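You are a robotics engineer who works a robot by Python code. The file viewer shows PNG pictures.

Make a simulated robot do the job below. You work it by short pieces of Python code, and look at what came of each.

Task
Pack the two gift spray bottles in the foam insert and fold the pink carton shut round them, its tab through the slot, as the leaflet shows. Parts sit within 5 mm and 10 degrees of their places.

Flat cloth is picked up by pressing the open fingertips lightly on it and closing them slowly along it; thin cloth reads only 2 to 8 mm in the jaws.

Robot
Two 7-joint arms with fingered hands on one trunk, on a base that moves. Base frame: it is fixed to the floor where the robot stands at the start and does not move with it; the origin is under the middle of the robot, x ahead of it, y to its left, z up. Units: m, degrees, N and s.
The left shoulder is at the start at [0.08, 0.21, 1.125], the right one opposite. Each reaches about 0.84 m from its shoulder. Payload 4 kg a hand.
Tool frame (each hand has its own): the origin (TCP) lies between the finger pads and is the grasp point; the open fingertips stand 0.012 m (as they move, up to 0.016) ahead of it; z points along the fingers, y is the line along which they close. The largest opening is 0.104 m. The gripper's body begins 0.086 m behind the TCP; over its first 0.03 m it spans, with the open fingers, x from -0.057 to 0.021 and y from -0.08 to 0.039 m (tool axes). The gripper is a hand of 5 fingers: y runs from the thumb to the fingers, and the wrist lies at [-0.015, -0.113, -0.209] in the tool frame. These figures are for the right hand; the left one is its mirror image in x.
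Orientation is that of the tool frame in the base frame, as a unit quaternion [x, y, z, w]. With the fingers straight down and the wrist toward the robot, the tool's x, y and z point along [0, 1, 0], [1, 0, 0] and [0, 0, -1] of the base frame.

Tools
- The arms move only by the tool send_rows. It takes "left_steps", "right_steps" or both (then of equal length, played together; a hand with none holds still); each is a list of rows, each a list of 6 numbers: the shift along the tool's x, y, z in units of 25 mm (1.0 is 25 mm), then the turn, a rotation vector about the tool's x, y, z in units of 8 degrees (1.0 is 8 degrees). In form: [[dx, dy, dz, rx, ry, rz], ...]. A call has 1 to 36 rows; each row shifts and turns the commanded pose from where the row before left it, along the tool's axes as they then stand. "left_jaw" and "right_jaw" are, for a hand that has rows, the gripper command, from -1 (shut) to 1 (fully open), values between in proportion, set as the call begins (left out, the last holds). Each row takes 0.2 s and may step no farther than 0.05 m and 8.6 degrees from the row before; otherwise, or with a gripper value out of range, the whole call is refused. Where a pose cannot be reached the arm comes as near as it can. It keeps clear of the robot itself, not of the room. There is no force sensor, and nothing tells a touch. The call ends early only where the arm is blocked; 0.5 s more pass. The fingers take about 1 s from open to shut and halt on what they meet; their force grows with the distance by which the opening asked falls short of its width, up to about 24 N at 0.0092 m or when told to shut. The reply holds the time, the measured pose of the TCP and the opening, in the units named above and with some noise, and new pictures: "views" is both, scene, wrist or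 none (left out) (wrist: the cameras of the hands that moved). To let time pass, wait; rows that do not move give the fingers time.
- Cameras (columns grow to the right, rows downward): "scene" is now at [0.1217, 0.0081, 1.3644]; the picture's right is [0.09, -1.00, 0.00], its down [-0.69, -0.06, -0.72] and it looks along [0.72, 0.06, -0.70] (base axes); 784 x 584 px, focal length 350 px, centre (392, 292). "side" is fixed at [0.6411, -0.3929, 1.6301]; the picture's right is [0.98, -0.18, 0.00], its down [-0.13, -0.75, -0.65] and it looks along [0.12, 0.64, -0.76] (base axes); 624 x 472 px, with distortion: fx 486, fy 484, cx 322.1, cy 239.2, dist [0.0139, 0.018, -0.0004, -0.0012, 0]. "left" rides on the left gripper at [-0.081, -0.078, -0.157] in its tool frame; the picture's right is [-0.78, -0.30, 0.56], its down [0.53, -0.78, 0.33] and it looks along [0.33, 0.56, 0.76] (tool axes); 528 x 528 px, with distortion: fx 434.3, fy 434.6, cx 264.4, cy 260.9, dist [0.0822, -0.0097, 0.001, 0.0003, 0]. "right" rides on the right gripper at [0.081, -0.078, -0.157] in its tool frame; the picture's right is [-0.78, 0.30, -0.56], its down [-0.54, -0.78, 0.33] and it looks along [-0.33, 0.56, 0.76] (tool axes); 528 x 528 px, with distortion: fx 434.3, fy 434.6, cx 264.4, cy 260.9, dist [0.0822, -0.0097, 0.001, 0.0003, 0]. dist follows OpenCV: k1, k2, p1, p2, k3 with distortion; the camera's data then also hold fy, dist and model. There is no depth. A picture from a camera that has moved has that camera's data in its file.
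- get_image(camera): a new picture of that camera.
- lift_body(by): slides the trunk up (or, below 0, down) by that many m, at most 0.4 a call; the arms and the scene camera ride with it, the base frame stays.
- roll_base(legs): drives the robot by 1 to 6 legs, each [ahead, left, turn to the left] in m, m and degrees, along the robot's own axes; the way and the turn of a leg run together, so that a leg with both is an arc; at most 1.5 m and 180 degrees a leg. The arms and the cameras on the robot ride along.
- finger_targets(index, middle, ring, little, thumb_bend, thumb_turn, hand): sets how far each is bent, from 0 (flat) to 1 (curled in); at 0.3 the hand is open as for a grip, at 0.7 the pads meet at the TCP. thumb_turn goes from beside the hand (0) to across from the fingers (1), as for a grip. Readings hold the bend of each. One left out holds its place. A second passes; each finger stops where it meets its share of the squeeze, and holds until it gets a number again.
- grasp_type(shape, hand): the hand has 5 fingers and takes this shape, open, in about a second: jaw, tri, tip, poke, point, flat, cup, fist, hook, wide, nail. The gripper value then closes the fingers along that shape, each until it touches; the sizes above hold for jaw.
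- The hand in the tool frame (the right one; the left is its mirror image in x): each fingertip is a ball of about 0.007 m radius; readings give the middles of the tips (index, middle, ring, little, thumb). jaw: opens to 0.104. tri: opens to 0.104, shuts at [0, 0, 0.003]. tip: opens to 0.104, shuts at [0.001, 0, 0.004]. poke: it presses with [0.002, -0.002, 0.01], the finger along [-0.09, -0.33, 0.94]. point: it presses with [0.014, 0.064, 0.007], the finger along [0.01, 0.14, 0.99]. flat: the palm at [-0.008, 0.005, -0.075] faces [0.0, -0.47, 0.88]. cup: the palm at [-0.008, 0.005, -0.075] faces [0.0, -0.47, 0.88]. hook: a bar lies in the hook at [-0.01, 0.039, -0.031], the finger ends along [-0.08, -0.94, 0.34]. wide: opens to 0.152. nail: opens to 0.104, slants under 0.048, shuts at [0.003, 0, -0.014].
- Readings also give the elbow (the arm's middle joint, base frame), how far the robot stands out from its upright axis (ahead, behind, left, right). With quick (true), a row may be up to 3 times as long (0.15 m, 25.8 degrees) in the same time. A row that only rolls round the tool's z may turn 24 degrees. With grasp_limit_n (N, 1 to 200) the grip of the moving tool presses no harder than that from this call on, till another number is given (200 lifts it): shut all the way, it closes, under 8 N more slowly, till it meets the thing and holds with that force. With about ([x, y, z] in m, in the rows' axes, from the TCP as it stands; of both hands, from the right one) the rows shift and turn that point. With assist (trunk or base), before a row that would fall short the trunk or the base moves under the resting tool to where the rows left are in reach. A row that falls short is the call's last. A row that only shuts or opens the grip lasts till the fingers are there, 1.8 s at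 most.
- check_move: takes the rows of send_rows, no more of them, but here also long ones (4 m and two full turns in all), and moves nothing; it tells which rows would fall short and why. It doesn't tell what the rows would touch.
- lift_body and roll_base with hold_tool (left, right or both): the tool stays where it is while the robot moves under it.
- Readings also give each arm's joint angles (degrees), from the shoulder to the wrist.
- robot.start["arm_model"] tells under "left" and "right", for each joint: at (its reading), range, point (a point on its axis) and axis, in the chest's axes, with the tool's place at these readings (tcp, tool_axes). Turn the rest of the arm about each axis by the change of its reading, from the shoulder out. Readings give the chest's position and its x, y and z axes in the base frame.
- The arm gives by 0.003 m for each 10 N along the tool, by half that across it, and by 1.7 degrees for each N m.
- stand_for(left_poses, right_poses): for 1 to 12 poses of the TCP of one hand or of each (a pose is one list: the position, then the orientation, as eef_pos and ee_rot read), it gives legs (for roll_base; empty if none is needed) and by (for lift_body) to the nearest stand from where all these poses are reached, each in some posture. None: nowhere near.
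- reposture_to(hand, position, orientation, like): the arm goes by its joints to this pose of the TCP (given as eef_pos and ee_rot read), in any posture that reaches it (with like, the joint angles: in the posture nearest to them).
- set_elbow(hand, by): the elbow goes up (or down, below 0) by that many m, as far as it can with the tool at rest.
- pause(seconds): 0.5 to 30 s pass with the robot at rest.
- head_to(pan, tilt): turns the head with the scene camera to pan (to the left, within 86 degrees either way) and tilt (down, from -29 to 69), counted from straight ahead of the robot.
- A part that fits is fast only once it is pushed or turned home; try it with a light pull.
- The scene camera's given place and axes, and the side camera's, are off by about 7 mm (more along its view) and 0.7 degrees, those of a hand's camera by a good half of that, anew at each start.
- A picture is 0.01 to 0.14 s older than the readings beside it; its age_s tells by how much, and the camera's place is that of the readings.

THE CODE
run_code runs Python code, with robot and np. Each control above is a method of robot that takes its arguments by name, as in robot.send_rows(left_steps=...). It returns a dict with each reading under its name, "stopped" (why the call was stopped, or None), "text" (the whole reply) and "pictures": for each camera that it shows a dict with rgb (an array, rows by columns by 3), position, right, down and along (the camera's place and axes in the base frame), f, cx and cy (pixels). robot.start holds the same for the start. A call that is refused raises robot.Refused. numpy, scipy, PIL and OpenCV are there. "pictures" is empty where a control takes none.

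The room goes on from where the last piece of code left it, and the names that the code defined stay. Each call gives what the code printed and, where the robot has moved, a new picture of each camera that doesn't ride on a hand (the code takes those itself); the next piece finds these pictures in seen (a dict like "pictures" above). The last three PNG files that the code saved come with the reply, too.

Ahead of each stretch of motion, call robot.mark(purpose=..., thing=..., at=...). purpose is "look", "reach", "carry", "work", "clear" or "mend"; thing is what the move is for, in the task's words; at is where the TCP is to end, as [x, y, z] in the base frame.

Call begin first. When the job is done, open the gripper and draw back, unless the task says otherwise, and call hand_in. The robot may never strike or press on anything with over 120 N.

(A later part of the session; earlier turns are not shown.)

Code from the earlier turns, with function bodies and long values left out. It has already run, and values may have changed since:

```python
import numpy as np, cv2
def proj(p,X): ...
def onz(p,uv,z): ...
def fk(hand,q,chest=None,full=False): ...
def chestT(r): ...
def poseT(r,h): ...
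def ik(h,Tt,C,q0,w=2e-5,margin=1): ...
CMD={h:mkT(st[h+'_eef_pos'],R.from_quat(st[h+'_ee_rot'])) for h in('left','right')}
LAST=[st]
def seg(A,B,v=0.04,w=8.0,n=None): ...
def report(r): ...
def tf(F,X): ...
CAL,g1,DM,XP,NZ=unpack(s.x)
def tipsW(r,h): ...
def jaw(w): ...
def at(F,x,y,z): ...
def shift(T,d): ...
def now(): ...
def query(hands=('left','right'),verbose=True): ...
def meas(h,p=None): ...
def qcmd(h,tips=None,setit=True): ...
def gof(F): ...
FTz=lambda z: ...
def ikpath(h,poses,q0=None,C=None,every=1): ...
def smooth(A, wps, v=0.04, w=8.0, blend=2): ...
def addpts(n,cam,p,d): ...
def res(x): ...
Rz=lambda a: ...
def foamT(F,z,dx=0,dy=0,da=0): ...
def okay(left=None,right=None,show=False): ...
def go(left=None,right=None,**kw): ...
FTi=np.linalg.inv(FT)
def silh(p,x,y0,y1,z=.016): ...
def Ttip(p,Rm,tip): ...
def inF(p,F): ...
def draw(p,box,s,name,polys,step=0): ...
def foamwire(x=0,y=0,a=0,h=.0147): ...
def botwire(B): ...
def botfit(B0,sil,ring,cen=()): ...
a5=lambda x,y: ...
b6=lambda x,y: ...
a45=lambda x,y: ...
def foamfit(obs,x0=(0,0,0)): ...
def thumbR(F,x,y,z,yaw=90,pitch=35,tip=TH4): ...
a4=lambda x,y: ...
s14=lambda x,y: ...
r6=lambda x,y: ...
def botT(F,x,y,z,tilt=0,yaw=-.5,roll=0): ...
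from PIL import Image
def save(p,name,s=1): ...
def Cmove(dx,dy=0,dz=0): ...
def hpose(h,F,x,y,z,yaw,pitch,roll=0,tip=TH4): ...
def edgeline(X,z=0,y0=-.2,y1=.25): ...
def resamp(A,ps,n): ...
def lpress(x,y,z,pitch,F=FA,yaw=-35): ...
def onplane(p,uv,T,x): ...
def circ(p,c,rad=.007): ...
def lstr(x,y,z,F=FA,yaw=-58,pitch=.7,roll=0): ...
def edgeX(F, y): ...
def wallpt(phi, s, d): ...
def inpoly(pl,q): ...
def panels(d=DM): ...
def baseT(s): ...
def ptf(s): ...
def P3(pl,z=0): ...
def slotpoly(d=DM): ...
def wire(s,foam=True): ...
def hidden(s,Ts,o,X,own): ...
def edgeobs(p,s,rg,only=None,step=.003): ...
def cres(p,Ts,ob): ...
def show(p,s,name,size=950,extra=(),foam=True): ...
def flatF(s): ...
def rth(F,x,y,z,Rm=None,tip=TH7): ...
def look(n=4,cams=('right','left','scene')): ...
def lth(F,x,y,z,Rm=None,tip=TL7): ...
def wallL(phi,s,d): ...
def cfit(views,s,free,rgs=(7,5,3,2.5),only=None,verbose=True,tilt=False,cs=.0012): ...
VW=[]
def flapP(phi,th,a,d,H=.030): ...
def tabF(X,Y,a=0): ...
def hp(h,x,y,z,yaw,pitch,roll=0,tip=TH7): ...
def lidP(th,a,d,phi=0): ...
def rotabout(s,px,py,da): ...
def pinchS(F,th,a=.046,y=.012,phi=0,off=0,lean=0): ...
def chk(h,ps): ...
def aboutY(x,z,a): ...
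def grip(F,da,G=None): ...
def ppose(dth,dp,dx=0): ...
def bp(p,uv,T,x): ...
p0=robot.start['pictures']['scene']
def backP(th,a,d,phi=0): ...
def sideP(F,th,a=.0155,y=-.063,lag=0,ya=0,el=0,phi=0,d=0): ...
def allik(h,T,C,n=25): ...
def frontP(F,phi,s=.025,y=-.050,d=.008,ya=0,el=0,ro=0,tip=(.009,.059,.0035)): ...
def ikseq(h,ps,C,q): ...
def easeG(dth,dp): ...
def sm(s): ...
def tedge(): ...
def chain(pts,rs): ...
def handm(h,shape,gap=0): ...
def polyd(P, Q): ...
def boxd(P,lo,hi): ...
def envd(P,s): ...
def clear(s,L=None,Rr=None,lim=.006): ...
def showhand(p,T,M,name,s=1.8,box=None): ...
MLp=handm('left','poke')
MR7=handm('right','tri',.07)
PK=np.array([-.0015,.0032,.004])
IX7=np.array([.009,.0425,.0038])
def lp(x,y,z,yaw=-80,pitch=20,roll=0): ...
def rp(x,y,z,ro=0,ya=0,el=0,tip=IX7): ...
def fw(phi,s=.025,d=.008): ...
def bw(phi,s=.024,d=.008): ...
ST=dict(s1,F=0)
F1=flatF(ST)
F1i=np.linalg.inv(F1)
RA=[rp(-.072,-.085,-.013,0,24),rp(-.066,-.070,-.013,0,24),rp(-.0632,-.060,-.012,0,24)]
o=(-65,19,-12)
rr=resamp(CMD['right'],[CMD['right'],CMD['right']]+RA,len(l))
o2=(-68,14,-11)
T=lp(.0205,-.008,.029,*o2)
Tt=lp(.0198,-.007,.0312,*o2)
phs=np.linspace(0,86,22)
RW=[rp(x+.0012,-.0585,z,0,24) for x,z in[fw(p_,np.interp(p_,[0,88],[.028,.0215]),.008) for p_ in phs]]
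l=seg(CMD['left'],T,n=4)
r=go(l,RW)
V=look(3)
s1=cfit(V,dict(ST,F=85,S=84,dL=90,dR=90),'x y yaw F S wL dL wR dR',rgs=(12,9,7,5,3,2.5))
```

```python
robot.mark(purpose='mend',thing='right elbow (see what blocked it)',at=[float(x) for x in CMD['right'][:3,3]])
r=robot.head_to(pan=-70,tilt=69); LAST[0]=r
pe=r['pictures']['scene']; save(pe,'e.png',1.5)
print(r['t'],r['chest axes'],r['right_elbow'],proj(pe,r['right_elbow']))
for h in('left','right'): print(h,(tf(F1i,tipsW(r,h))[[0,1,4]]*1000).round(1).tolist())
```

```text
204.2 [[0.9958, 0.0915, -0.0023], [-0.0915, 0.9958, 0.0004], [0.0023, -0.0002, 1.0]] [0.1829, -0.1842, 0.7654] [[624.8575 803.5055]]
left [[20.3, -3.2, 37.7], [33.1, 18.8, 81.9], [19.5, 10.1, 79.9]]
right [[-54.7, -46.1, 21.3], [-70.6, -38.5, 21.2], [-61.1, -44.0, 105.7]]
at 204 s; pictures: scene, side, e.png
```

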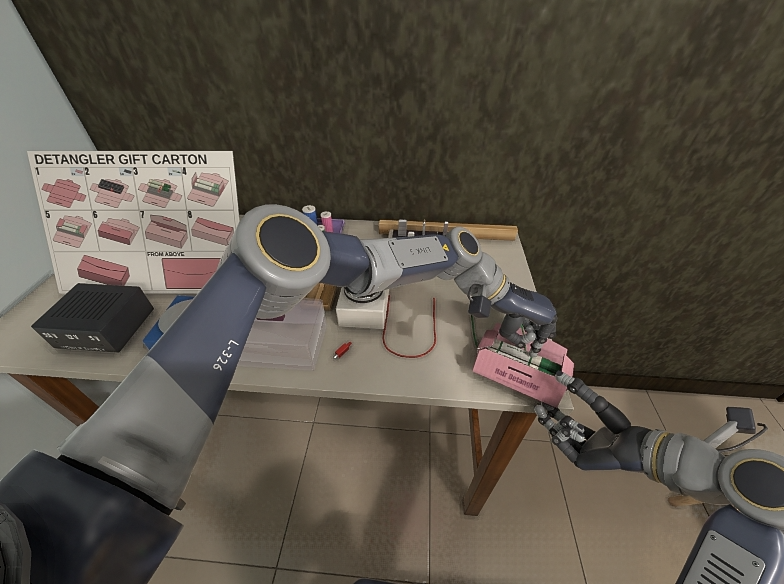

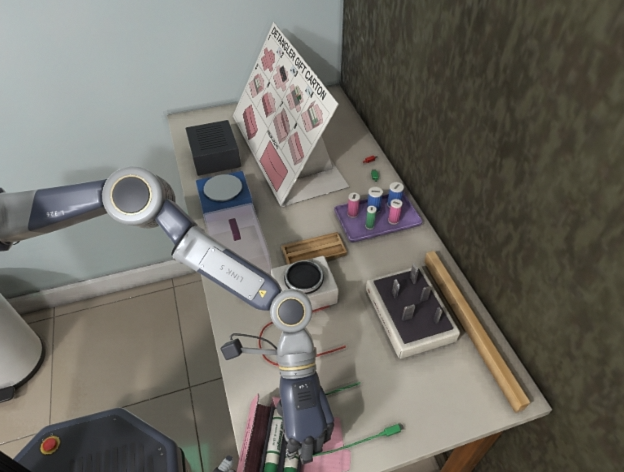

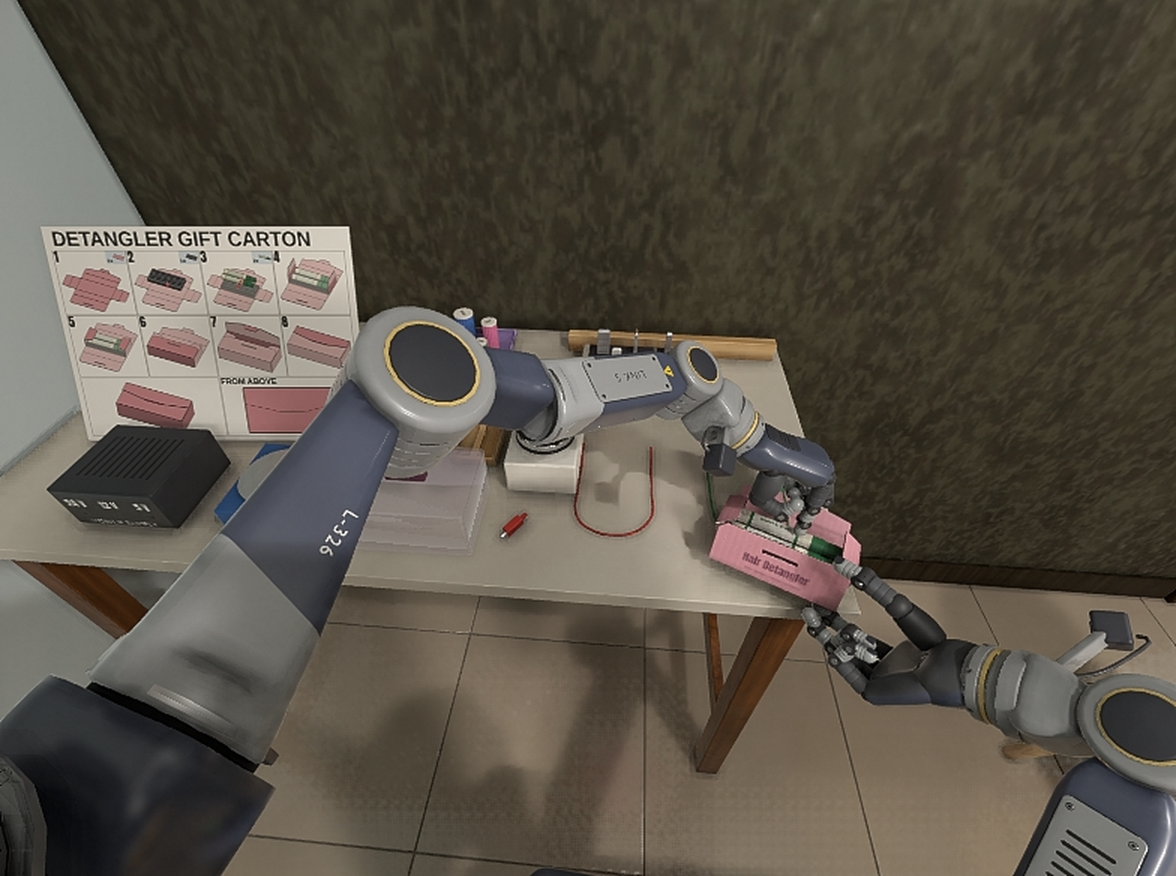

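```python
print(r['text'])
for k in ('SC1','SC2','SC3','SC4','SC5','SC6','SC7','SCa','SCb'):
    p=globals()[k]; print(k,np.round(p['position'],3),np.round(p['along'],2))
ims=[Image.fromarray(robot.start['pictures'][c]['rgb']).resize((480,480)) for c in('right','left')]
im=Image.new('RGB',(960,480)); im.paste(ims[0],(0,0)); im.paste(ims[1],(480,0)); im.save('a.png')
```

```text
t: 204.2
left_eef_pos: [0.6436, -0.1307, 0.8007]
left_ee_rot: [0.986, 0.065, -0.087, 0.128]
left_finger_gap: 0.0
left_shape: poke
left_bend: [0.71, 0.93, 0.95, 0.96, 1.0, 1.0]
left_fingertips: [[-0.0023, -0.0007, 0.003], [0.0091, -0.0042, -0.0466], [0.0255, -0.0077, -0.057], [0.0375, -0.0097, -0.0611], [-0.0061, -0.0026, -0.041]]
left_joint angles: [-11.5, 91.3, -128.3, 36.5, 0.3, 51.2, 106.9]
left_elbow: [0.4573, 0.2124, 1.0843]
right_eef_pos: [0.5488, -0.1495, 0.8232]
right_ee_rot: [-0.661, 0.252, -0.236, 0.667]
right_finger_gap: 0.07
right_shape: tri
right_bend: [0.43, 0.43, 0.95, 0.96, 0.43, 0.99]
right_fingertips: [[0.0085, 0.0413, 0.0035], [-0.0091, 0.0418, 0.0039], [-0.0254, -0.0066, -0.0552], [-0.0369, -0.0081, -0.0616], [-0.0002, -0.0429, 0.0028]]
right_joint angles: [78.3, 1.3, -44.8, 120.0, 53.7, -99.8, 122.9]
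right_elbow: [0.1829, -0.1842, 0.7654]
trunk travel left (down, up): [-0.442, 0.398]
robot x, y, heading: [0.0981, 0.0106, 5.5]
stands out: [0.621, 0.27, 0.286, 0.399]
chest position: [0.1009, 0.013, 1.0655]
chest axes: [[0.9958, 0.0915, -0.0023], [-0.0915, 0.9958, 0.0004], [0.0023, -0.0002, 1.0]]
head pan, tilt: [7.6, 42.9]
stopped: the robot was blocked; the commanded pose is now the measured one
SC1 [0.377 0.048 1.364] [ 0.7   0.17 -0.7 ]
SC2 [0.376 0.047 1.366] [ 0.7   0.17 -0.7 ]
SC3 [0.376 0.047 1.364] [ 0.7   0.17 -0.7 ]
SC4 [0.377 0.047 1.368] [ 0.7   0.17 -0.7 ]
SC5 [0.375 0.048 1.364] [ 0.7   0.17 -0.7 ]
SC6 [0.376 0.045 1.371] [ 0.7   0.18 -0.7 ]
SC7 [0.376 0.046 1.37 ] [ 0.7   0.18 -0.7 ]
SCa [0.156 0.03  1.376] [ 0.69  0.17 -0.7 ]
SCb [0.154 0.03  1.368] [ 0.69  0.17 -0.7 ]
at 204 s; pictures: a.png
```

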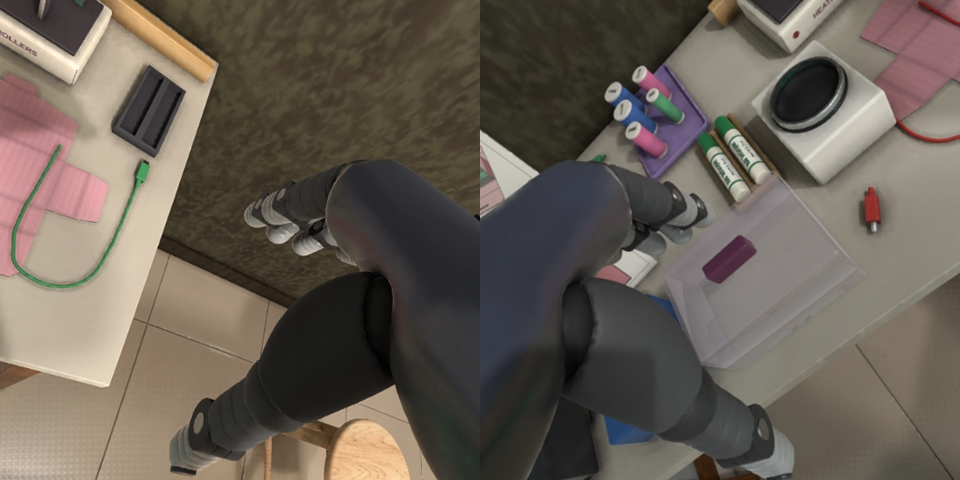

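```python
r=robot.head_to(pan=-60,tilt=69); LAST[0]=r
pe=r['pictures']['scene']; save(pe,'e.png',1.5)
print(r.get('stopped'),r['t'],r['chest axes'],r['right_elbow'],proj(pe,r['right_elbow']),r['head pan, tilt'],pe['position'])
for h in('left','right'): print(h,(tf(F1i,tipsW(r,h))[[0,1,4]]*1000).round(1).tolist())
```

```text
None 206.0 [[0.9958, 0.0915, -0.0023], [-0.0915, 0.9958, 0.0007], [0.0024, -0.0005, 1.0]] [0.1789, -0.1868, 0.7653] [[443.3749 331.8207]] [-60.0, 68.7] [ 0.1653 -0.0333  1.274 ]
left [[21.5, -5.9, 37.1], [33.1, 18.8, 81.5], [19.5, 10.1, 79.5]]
right [[-54.5, -46.1, 20.8], [-70.4, -38.6, 20.7], [-60.9, -44.0, 105.2]]
at 206 s; pictures: scene, side, e.png
```

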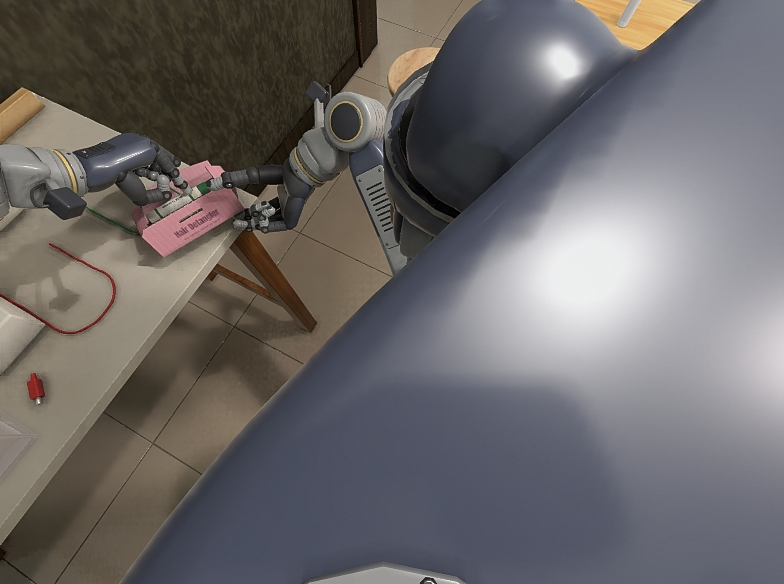

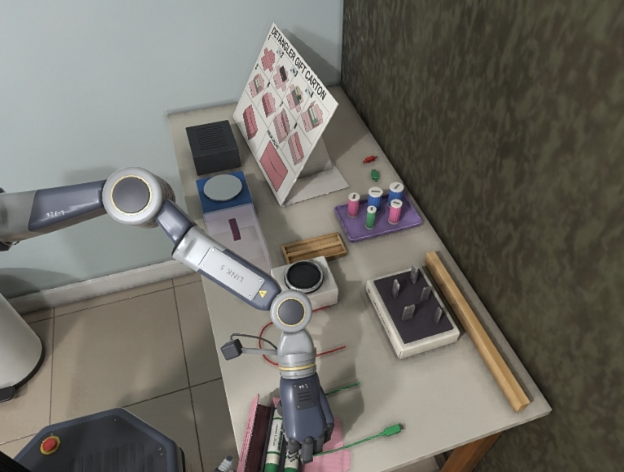

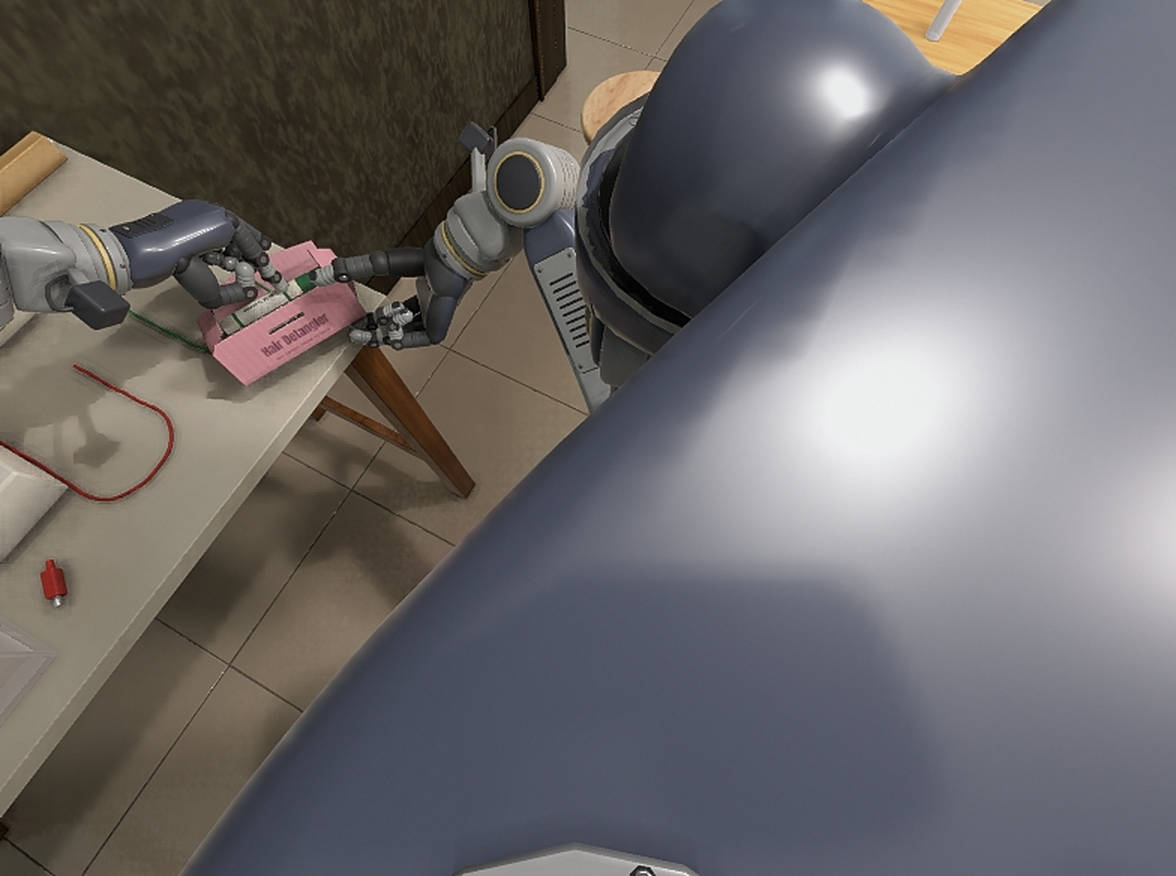

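```python
for z in (.70,.75,.80): print(z,[onz(p0,np.array(uv)/1.5,z).round(3)[:2].tolist() for uv in ((862,830),(1040,818),(873,875))],[onz(pe,np.array(uv)/1.5,z).round(2)[:2].tolist() for uv in ((865,0),(1030,0),(1045,8),(960,75),(932,40))])
r=LAST[0]; C1=chestT(r); q1=np.array(r['right_joint angles']); qL=np.array(r['left_joint angles'])
print(fk('right',q1,C1,True)[1].round(3))
def armclear(q,C,h='right'):
    J=fk(h,q,C,True)[1]; P=np.r_[np.linspace(J[1],J[3],8),np.linspace(J[3],J[4],3),np.linspace(J[4],J[5],8)]
    return boxd(P,(-.6,-1.5,0),(.245,-.24,.755)).min()
print('now',armclear(q1,C1))
q=q1.copy(); ql=qL.copy(); TRn=poseT(r,'right'); TLn=poseT(r,'left')
for dz in np.arange(.02,.15,.02):
    C=shift(C1,[0,0,dz]); q,e,a=ik('right',TRn,C,q); ql,e2,a2=ik('left',TLn,C,ql)
    print(round(dz,2),q.round(0),fk('right',q,C,True)[1][3].round(3),'clear %.3f'%armclear(q,C),'L',ql.round(0),round(e2*1000,1))
print(robot.check_move(right_steps=[[0,0,0,0,0,0]])['text'])
```

```text
0.7 [[0.253, -0.263], [0.279, -0.451], [0.217, -0.264]] [[0.37, -1.16], [0.14, -1.32], [0.11, -1.32], [0.17, -1.07], [0.24, -1.12]]
0.75 [[0.243, -0.243], [0.267, -0.416], [0.21, -0.243]] [[0.35, -1.06], [0.14, -1.21], [0.11, -1.21], [0.17, -0.98], [0.23, -1.03]]
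0.8 [[0.233, -0.222], [0.255, -0.382], [0.202, -0.223]] [[0.34, -0.96], [0.14, -1.1], [0.12, -1.09], [0.17, -0.89], [0.22, -0.93]]
[[ 0.197 -0.19   1.135]
 [ 0.197 -0.19   1.065]
 [ 0.197 -0.192  0.976]
 [ 0.181 -0.186  0.765]
 [ 0.245 -0.22   0.832]
 [ 0.4   -0.302  0.936]
 [ 0.436 -0.258  0.894]]
now 0.05449881798686956
0.02 [ 79.  -1. -45. 117.  52. -98. 118.] [ 0.178 -0.174  0.786] clear 0.073 L [ -12.   88. -128.   34.    0.   52.  105.] 0.0
0.04 [ 79.  -4. -43. 115.  50. -97. 113.] [ 0.174 -0.159  0.807] clear 0.096 L [ -13.   85. -128.   31.    0.   52.  103.] 0.0
0.06 [ 79.  -6. -42. 112.  48. -96. 109.] [ 0.17  -0.147  0.829] clear 0.119 L [ -14.   82. -128.   28.    0.   52.  102.] 0.0
0.08 [ 79.  -8. -41. 109.  47. -94. 105.] [ 0.168 -0.137  0.851] clear 0.139 L [ -16.   79. -127.   24.    1.   53.  100.] 0.0
0.1 [ 80. -10. -40. 106.  47. -92. 101.] [ 0.167 -0.129  0.873] clear 0.158 L [ -18.   76. -127.   19.    1.   54.   98.] 0.0
0.12 [ 80. -11. -39. 103.  46. -90.  97.] [ 0.166 -0.124  0.894] clear 0.174 L [ -20.   72. -126.   13.    2.   56.   97.] 0.0
0.14 [ 80. -11. -39.  99.  46. -88.  94.] [ 0.165 -0.121  0.914] clear 0.186 L [ -25.   68. -125.    3.    3.   60.   95.] 0.2
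every row is in reach
right fingertips at the last pose, as now bent (base frame): [[0.556, -0.152, 0.781], [0.542, -0.14, 0.781], [0.493, -0.176, 0.83], [0.48, -0.174, 0.831], [0.55, -0.148, 0.866]]
at 206 s; pictures: scene, side
```

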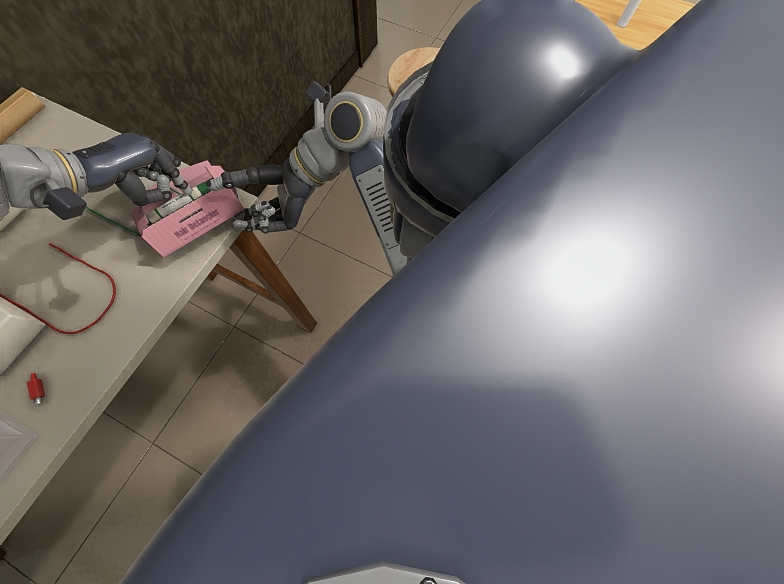

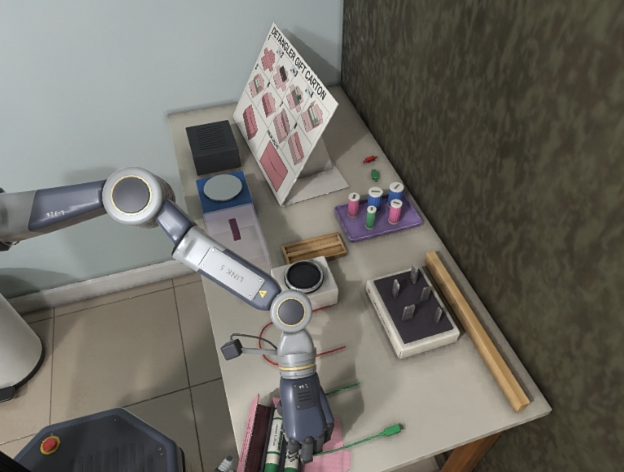

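```python
robot.mark(purpose='mend',thing='right elbow (up and away from the side table)',at=[float(x) for x in TRn[:3,3]])
r=robot.lift_body(by=.06,hold_tool='both'); print(r.get('stopped'),r['t'],r['right_elbow'],r['chest position'],r['chest axes'])
r=robot.head_to(pan=-8,tilt=48); print(r.get('stopped'),r['t'])
for h in('left','right'): CMD[h]=poseT(r,h)
Qy=query()
for h in Qy: CMD[h]=Qy[h][0]
report(r); print('arm clear',armclear(np.array(r['right_joint angles']),chestT(r)))
for h in('left','right'): print(h,(tf(F1i,tipsW(r,h))[[0,1,4]]*1000).round(1).tolist(),r[h+'_fingertips'][0])
V=look(3)
for ry,f in((10,45),(14,40)):
    s1=cfit(V,dict(ST,F=f,ry=ry,B=ry,z=.7604+.035*np.radians(ry),yaw=-14),'x y z yaw rx ry F S B',rgs=(14,10,7,5,3,2.5))
show(VW[0],s1,'r.png',foam=False); show(VW[1],s1,'l.png',foam=False); show(VW[2],s1,'s.png',foam=False)
```

```text
None 207.7 [0.1704, -0.1402, 0.8308] [0.101, 0.012, 1.1256] [[0.9958, 0.0915, -0.0023], [-0.0915, 0.9958, 0.0006], [0.0023, -0.0004, 1.0]]
None 209.3
left true cmd - my cmd mm [ 0.4 -0.7 -0.2] deg [-0.17  0.09 -0.05] rms 0.23
right true cmd - my cmd mm [ 1.1  0.1 -0.2] deg [ 0.02 -0.01 -0.15] rms 0.26
left pos [ 0.6443 -0.1309  0.7989] err mm [-0.4  0.7  0.2] deg 0.2 gap 0.0 q [-14.2, 82.5, -127.4, 28.7, 0.2, 51.5, 101.7]
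right pos [ 0.5463 -0.1497  0.8229] err mm [-1.1 -0.1  0.2] deg 0.2 gap 0.0697 q [79.5, -7.6, -41.5, 112.6, 48.1, -96.3, 107.8]
arm clear 0.12263549302956196
left [[22.8, -6.4, 35.9], [33.8, 18.8, 80.1], [20.2, 10.1, 78.1]] [-0.0019, 0.0029, 0.0038]
right [[-55.8, -46.1, 19.9], [-73.0, -39.4, 20.9], [-63.4, -44.9, 105.4]] [0.0093, 0.0424, 0.0048]
x=0.6309 y=-0.1171 z=0.7681 yaw=-16.7(0.1) rx=-0.1(0.1) ry=13.1(0.2) F=11.3(0.7) S=114.0(0.9) B=14.5(0.5) [(190, 0.16), (59, 0.54), (215, 0.31)] cam off [[1.5, 0.2, 0.3], [-3.1, 0.2, -0.6], [1.5, -0.5, 0.2]]
x=0.6297 y=-0.1188 z=0.7671 yaw=-16.7(0.1) rx=-0.2(0.1) ry=13.0(0.2) F=14.4(0.6) S=125.0(0.6) B=14.2(0.5) [(194, 0.25), (73, 0.42), (219, 0.35)] cam off [[1.1, -0.3, -1.5], [-2.6, 2.5, 2.0], [1.3, -2.3, -0.4]]
at 209 s; pictures: scene, side, r.png, l.png, s.png
```

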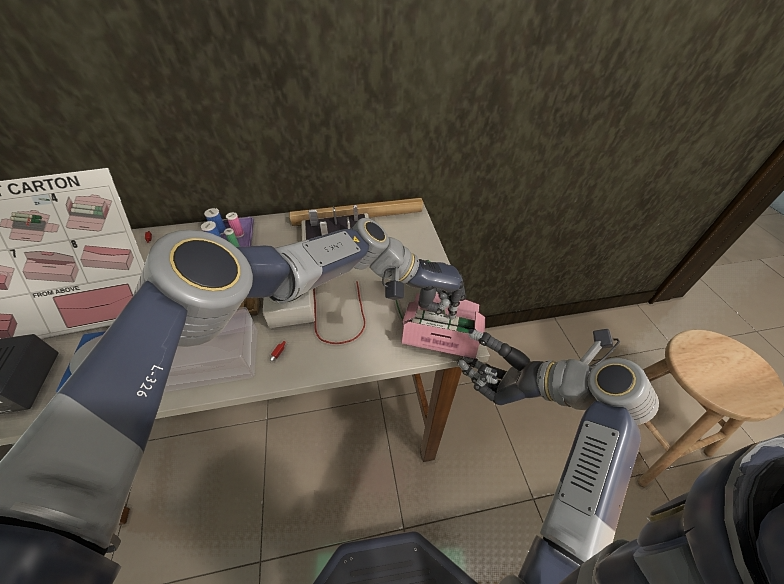

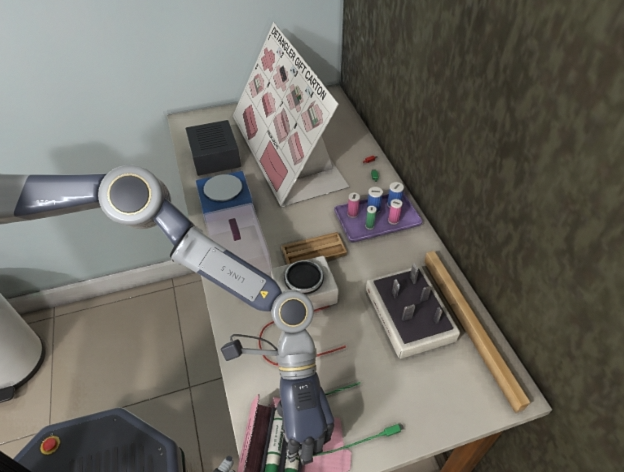

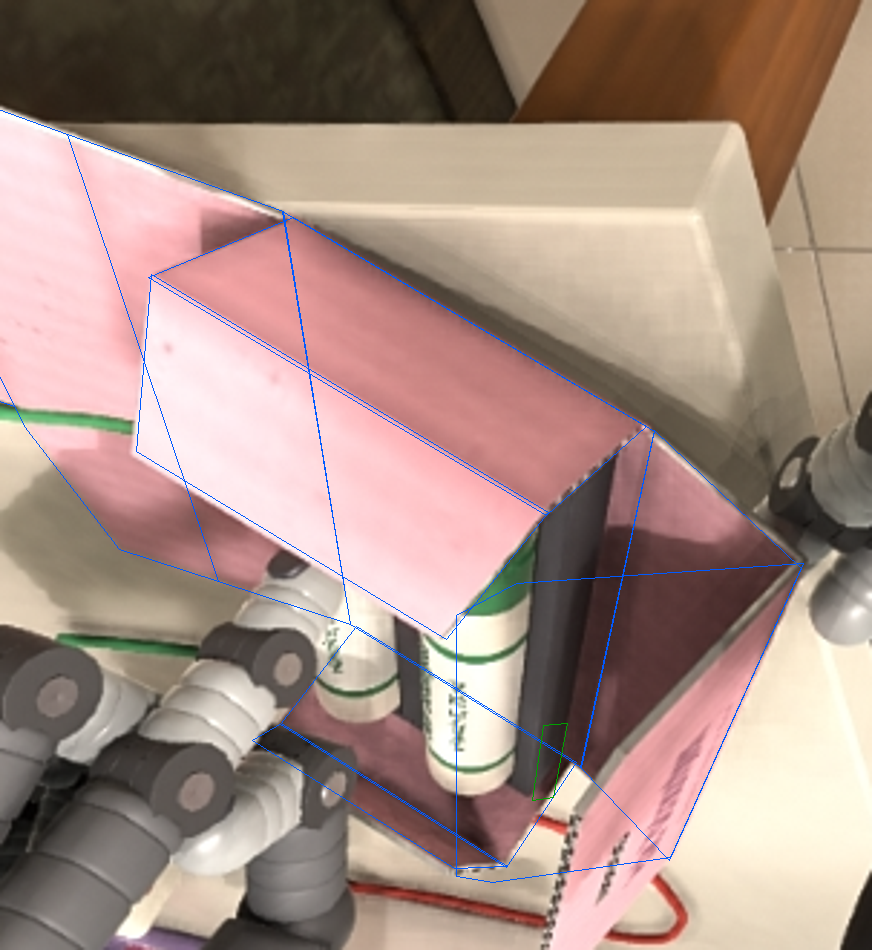

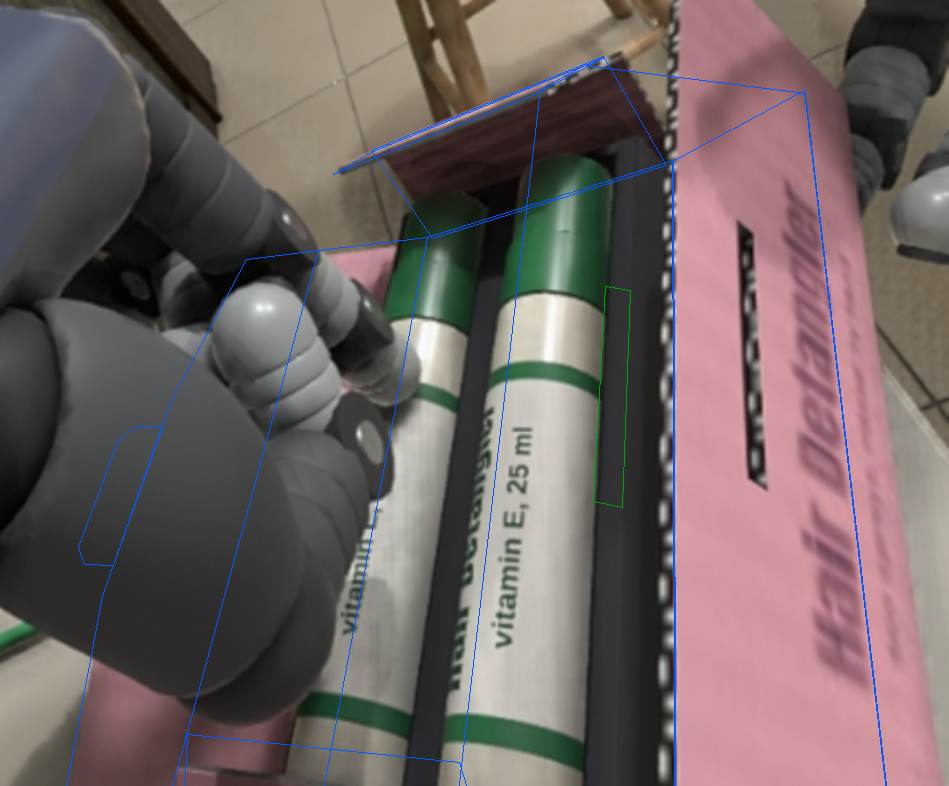

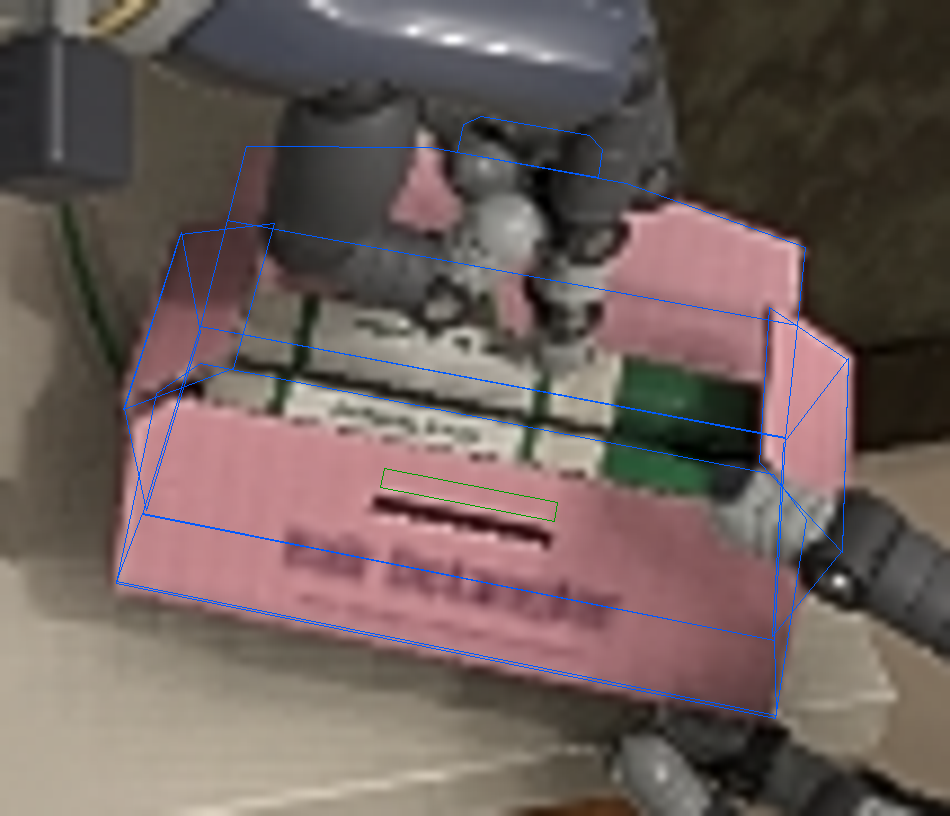

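```python
for f,S_ in((17,87),(25,80),(10,92)):
    s2=cfit(V,dict(s1,x=.6305,y=-.1175,z=.768,F=f,S=S_),'x y z yaw rx ry F S B',rgs=(10,7,5,3,2.5))
s2=cfit(V,dict(s1,x=.6305,y=-.1175,z=.768,F=17,S=87),'x y z yaw rx ry F S B',rgs=(10,7,5,3,2.5),verbose=False)
show(VW[0],s2,'r.png',foam=False,size=700); show(VW[1],s2,'l.png',foam=False,size=700)
print(clear(s2,(poseT(r,'left'),MLp),(poseT(r,'right'),MR7)))
Bt=baseT(s2); e=at(Bt,DM['W']/2,0,0); cx=e-Rz(s2['yaw']).apply([DM['W']/2,0,0]); print(e,cx,tf(FTi,cx))
```

```text
x=0.6299 y=-0.1180 z=0.7672 yaw=-16.8(0.1) rx=-0.1(0.1) ry=13.0(0.2) F=11.0(0.6) S=86.7(0.5) B=14.3(0.5) [(227, 0.23), (75, 0.43), (254, 0.22)] cam off [[0.5, -0.4, -0.6], [-0.6, 1.6, 0.8], [0.1, -1.2, -0.1]]
x=0.6304 y=-0.1189 z=0.7664 yaw=-16.7(0.1) rx=-0.2(0.1) ry=12.9(0.2) F=12.8(0.6) S=90.9(0.6) B=14.0(0.5) [(206, 0.25), (77, 0.64), (252, 0.37)] cam off [[1.4, -0.6, -1.9], [-2.3, 2.8, 1.8], [0.9, -2.2, 0.3]]
x=0.6291 y=-0.1160 z=0.7684 yaw=-16.8(0.0) rx=-0.1(0.1) ry=13.8(0.3) F=9.1(0.6) S=88.2(0.5) B=15.7(0.5) [(226, 0.23), (137, 0.25), (254, 0.24)] cam off [[-0.6, 0.8, 0.9], [0.8, -1.3, -0.9], [-0.1, 0.5, -0.1]]
Rindex-F:-1.4 Rindex-S:0.3 Lindex-botR:0.6
[ 0.6628 -0.1279  0.7593] [ 0.6291 -0.1177  0.7593] [[ 0.0699  0.0758 -0.0001]]
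at 209 s; pictures: r.png, l.png
```

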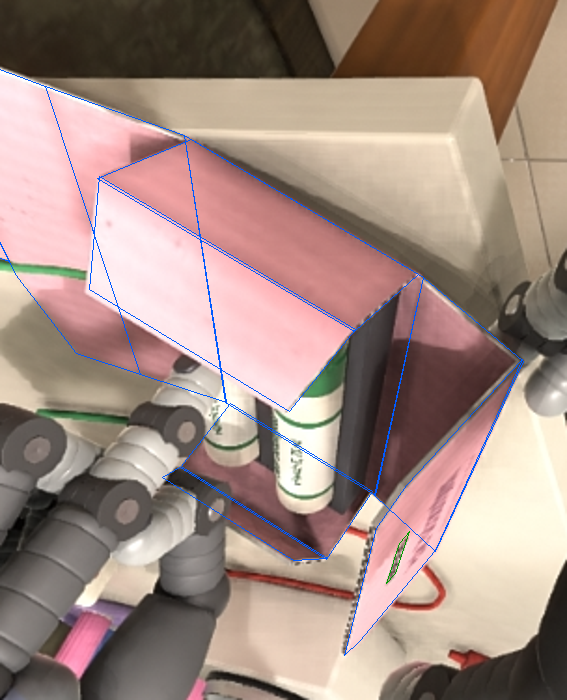

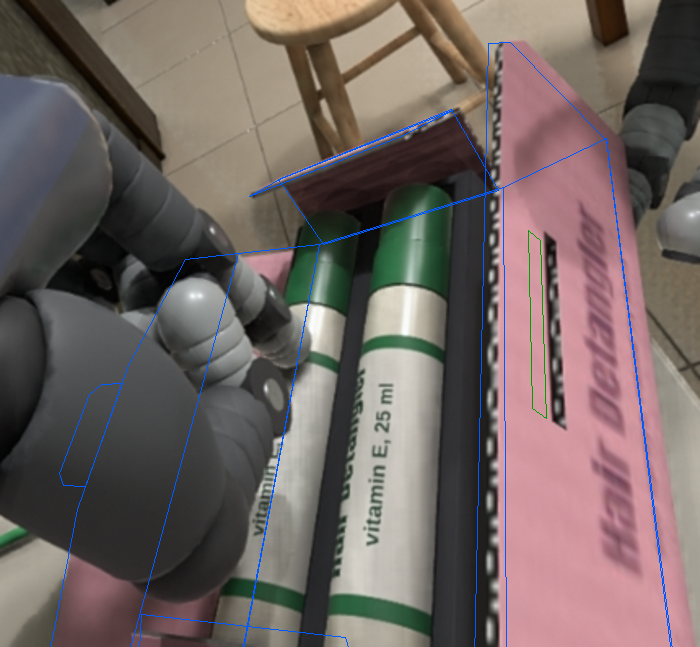

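```python
ST=dict(ST,x=.6288,y=-.1171,yaw=-16.8,F=0,S=87); F1=flatF(ST); F1i=np.linalg.inv(F1)
tl=tf(F1i@CMD['left'],PK)[0]; tr=tf(F1i@CMD['right'],IX7)[0]; print(tl*1000,tr*1000)
o3=(-64,14,-14)
l=[lp(.0165,-.0115,.0375,-67,14,-11),lp(.020,-.012,.0375,-66,14,-12),lp(.0228,-.013,.036,-65,14,-13),lp(.0228,-.013,.0335,*o3),lp(.0222,-.013,.0312,*o3),lp(.0216,-.013,.0292,*o3),lp(.021,-.013,.0274,*o3)]
rr=[rp(x,tr[1],z,0,24) for x,z in((-.0635,.0175),(-.0643,.014),(-.0648,.011),(-.0652,.009),(-.0652,.0085),(-.0652,.0085),(-.0652,.0085))]
print(clear(dict(ST,F=30),(l[-3],MLp),(rr[-1],MR7)))
print([clear(dict(ST,F=f,S=min(87,170-f)),(l[-3],MLp),lim=.006).replace('Lindex-botR','b') for f in(55,60,65,70,75,82,86,90)])
def ac(ps):
    q=np.array(LAST[0]['right_joint angles']); C=chestT(LAST[0]); m=9
    for T in ps: q,e,a=ik('right',T,C,q); m=min(m,armclear(q,C))
    return round(m,3),q.round(0),fk('right',q,C,True)[1][3].round(3)
print(ac(rr))
robot.mark(purpose='mend',thing='pink carton (set it flat and hold it down on the rear bottle)',at=[float(x) for x in l[-1][:3,3]])
r=go(l,rr); print(r['t'],r['right_elbow'])
for h in('left','right'): print(h,(tf(F1i,tipsW(r,h))[[0,1,4]]*1000).round(1).tolist(),r[h+'_fingertips'][0])
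V=look(3); s1=cfit(V,dict(ST,F=25,ry=2,B=2,z=.7616),'x y z yaw ry F S B',rgs=(14,10,7,5,3,2.5))
show(VW[0],s1,'r.png',foam=False,size=750); show(VW[1],s1,'l.png',foam=False,size=750)
```

```text
[ 19.1038 -13.9127  35.5622] [-59.6522 -54.309   19.6111]
Lindex-botR:-0.7 Rindex-F:-0.5 Rindex-S:-0.3
['b:-0.7', 'b:-0.7', 'b:-0.7 Lthumb-S:4.2', 'b:-0.7 Lthumb-S:3.4', 'b:-0.7 Lthumb-S:5.2', 'b:-0.7 Lindex-S:5.1', 'b:-0.7 Lindex-S:2.6', 'b:-0.7 Lindex-S:0.4']
(np.float64(0.131), array([ 79., -11., -40., 113.,  46., -95., 104.]), array([ 0.164, -0.123,  0.834]))
left pos [ 0.6476 -0.1314  0.7959] err mm [ 0.9 -0.2  5.4] deg 0.6 gap 0.0 q [-14.7, 80.5, -125.4, 25.4, -1.1, 52.9, 105.4]
right pos [ 0.541  -0.147   0.8104] err mm [-0.4  0.2 -1. ] deg 0.3 gap 0.0701 q [79.7, -11.4, -39.8, 112.4, 45.6, -95.2, 102.9]
211.2 [0.1654, -0.1211, 0.8363]
left [[20.7, -10.8, 33.5], [33.1, 14.5, 75.9], [20.0, 4.9, 74.9]] [-0.0018, 0.001, 0.0029]
right [[-65.7, -54.4, 5.5], [-82.2, -46.8, 8.2], [-74.5, -51.3, 92.9]] [0.009, 0.0445, 0.0036]
x=0.6271 y=-0.1147 z=0.7639 yaw=-17.2(0.1) ry=5.3(0.2) F=11.2(0.7) S=104.9(0.9) B=7.2(0.4) [(204, 0.28), (126, 0.39), (222, 0.34)] cam off [[-0.1, 0.5, 1.4], [0.1, -0.6, -1.4], [0.1, 0.1, -0.2]]
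at 211 s; pictures: scene, side, r.png, l.png
```

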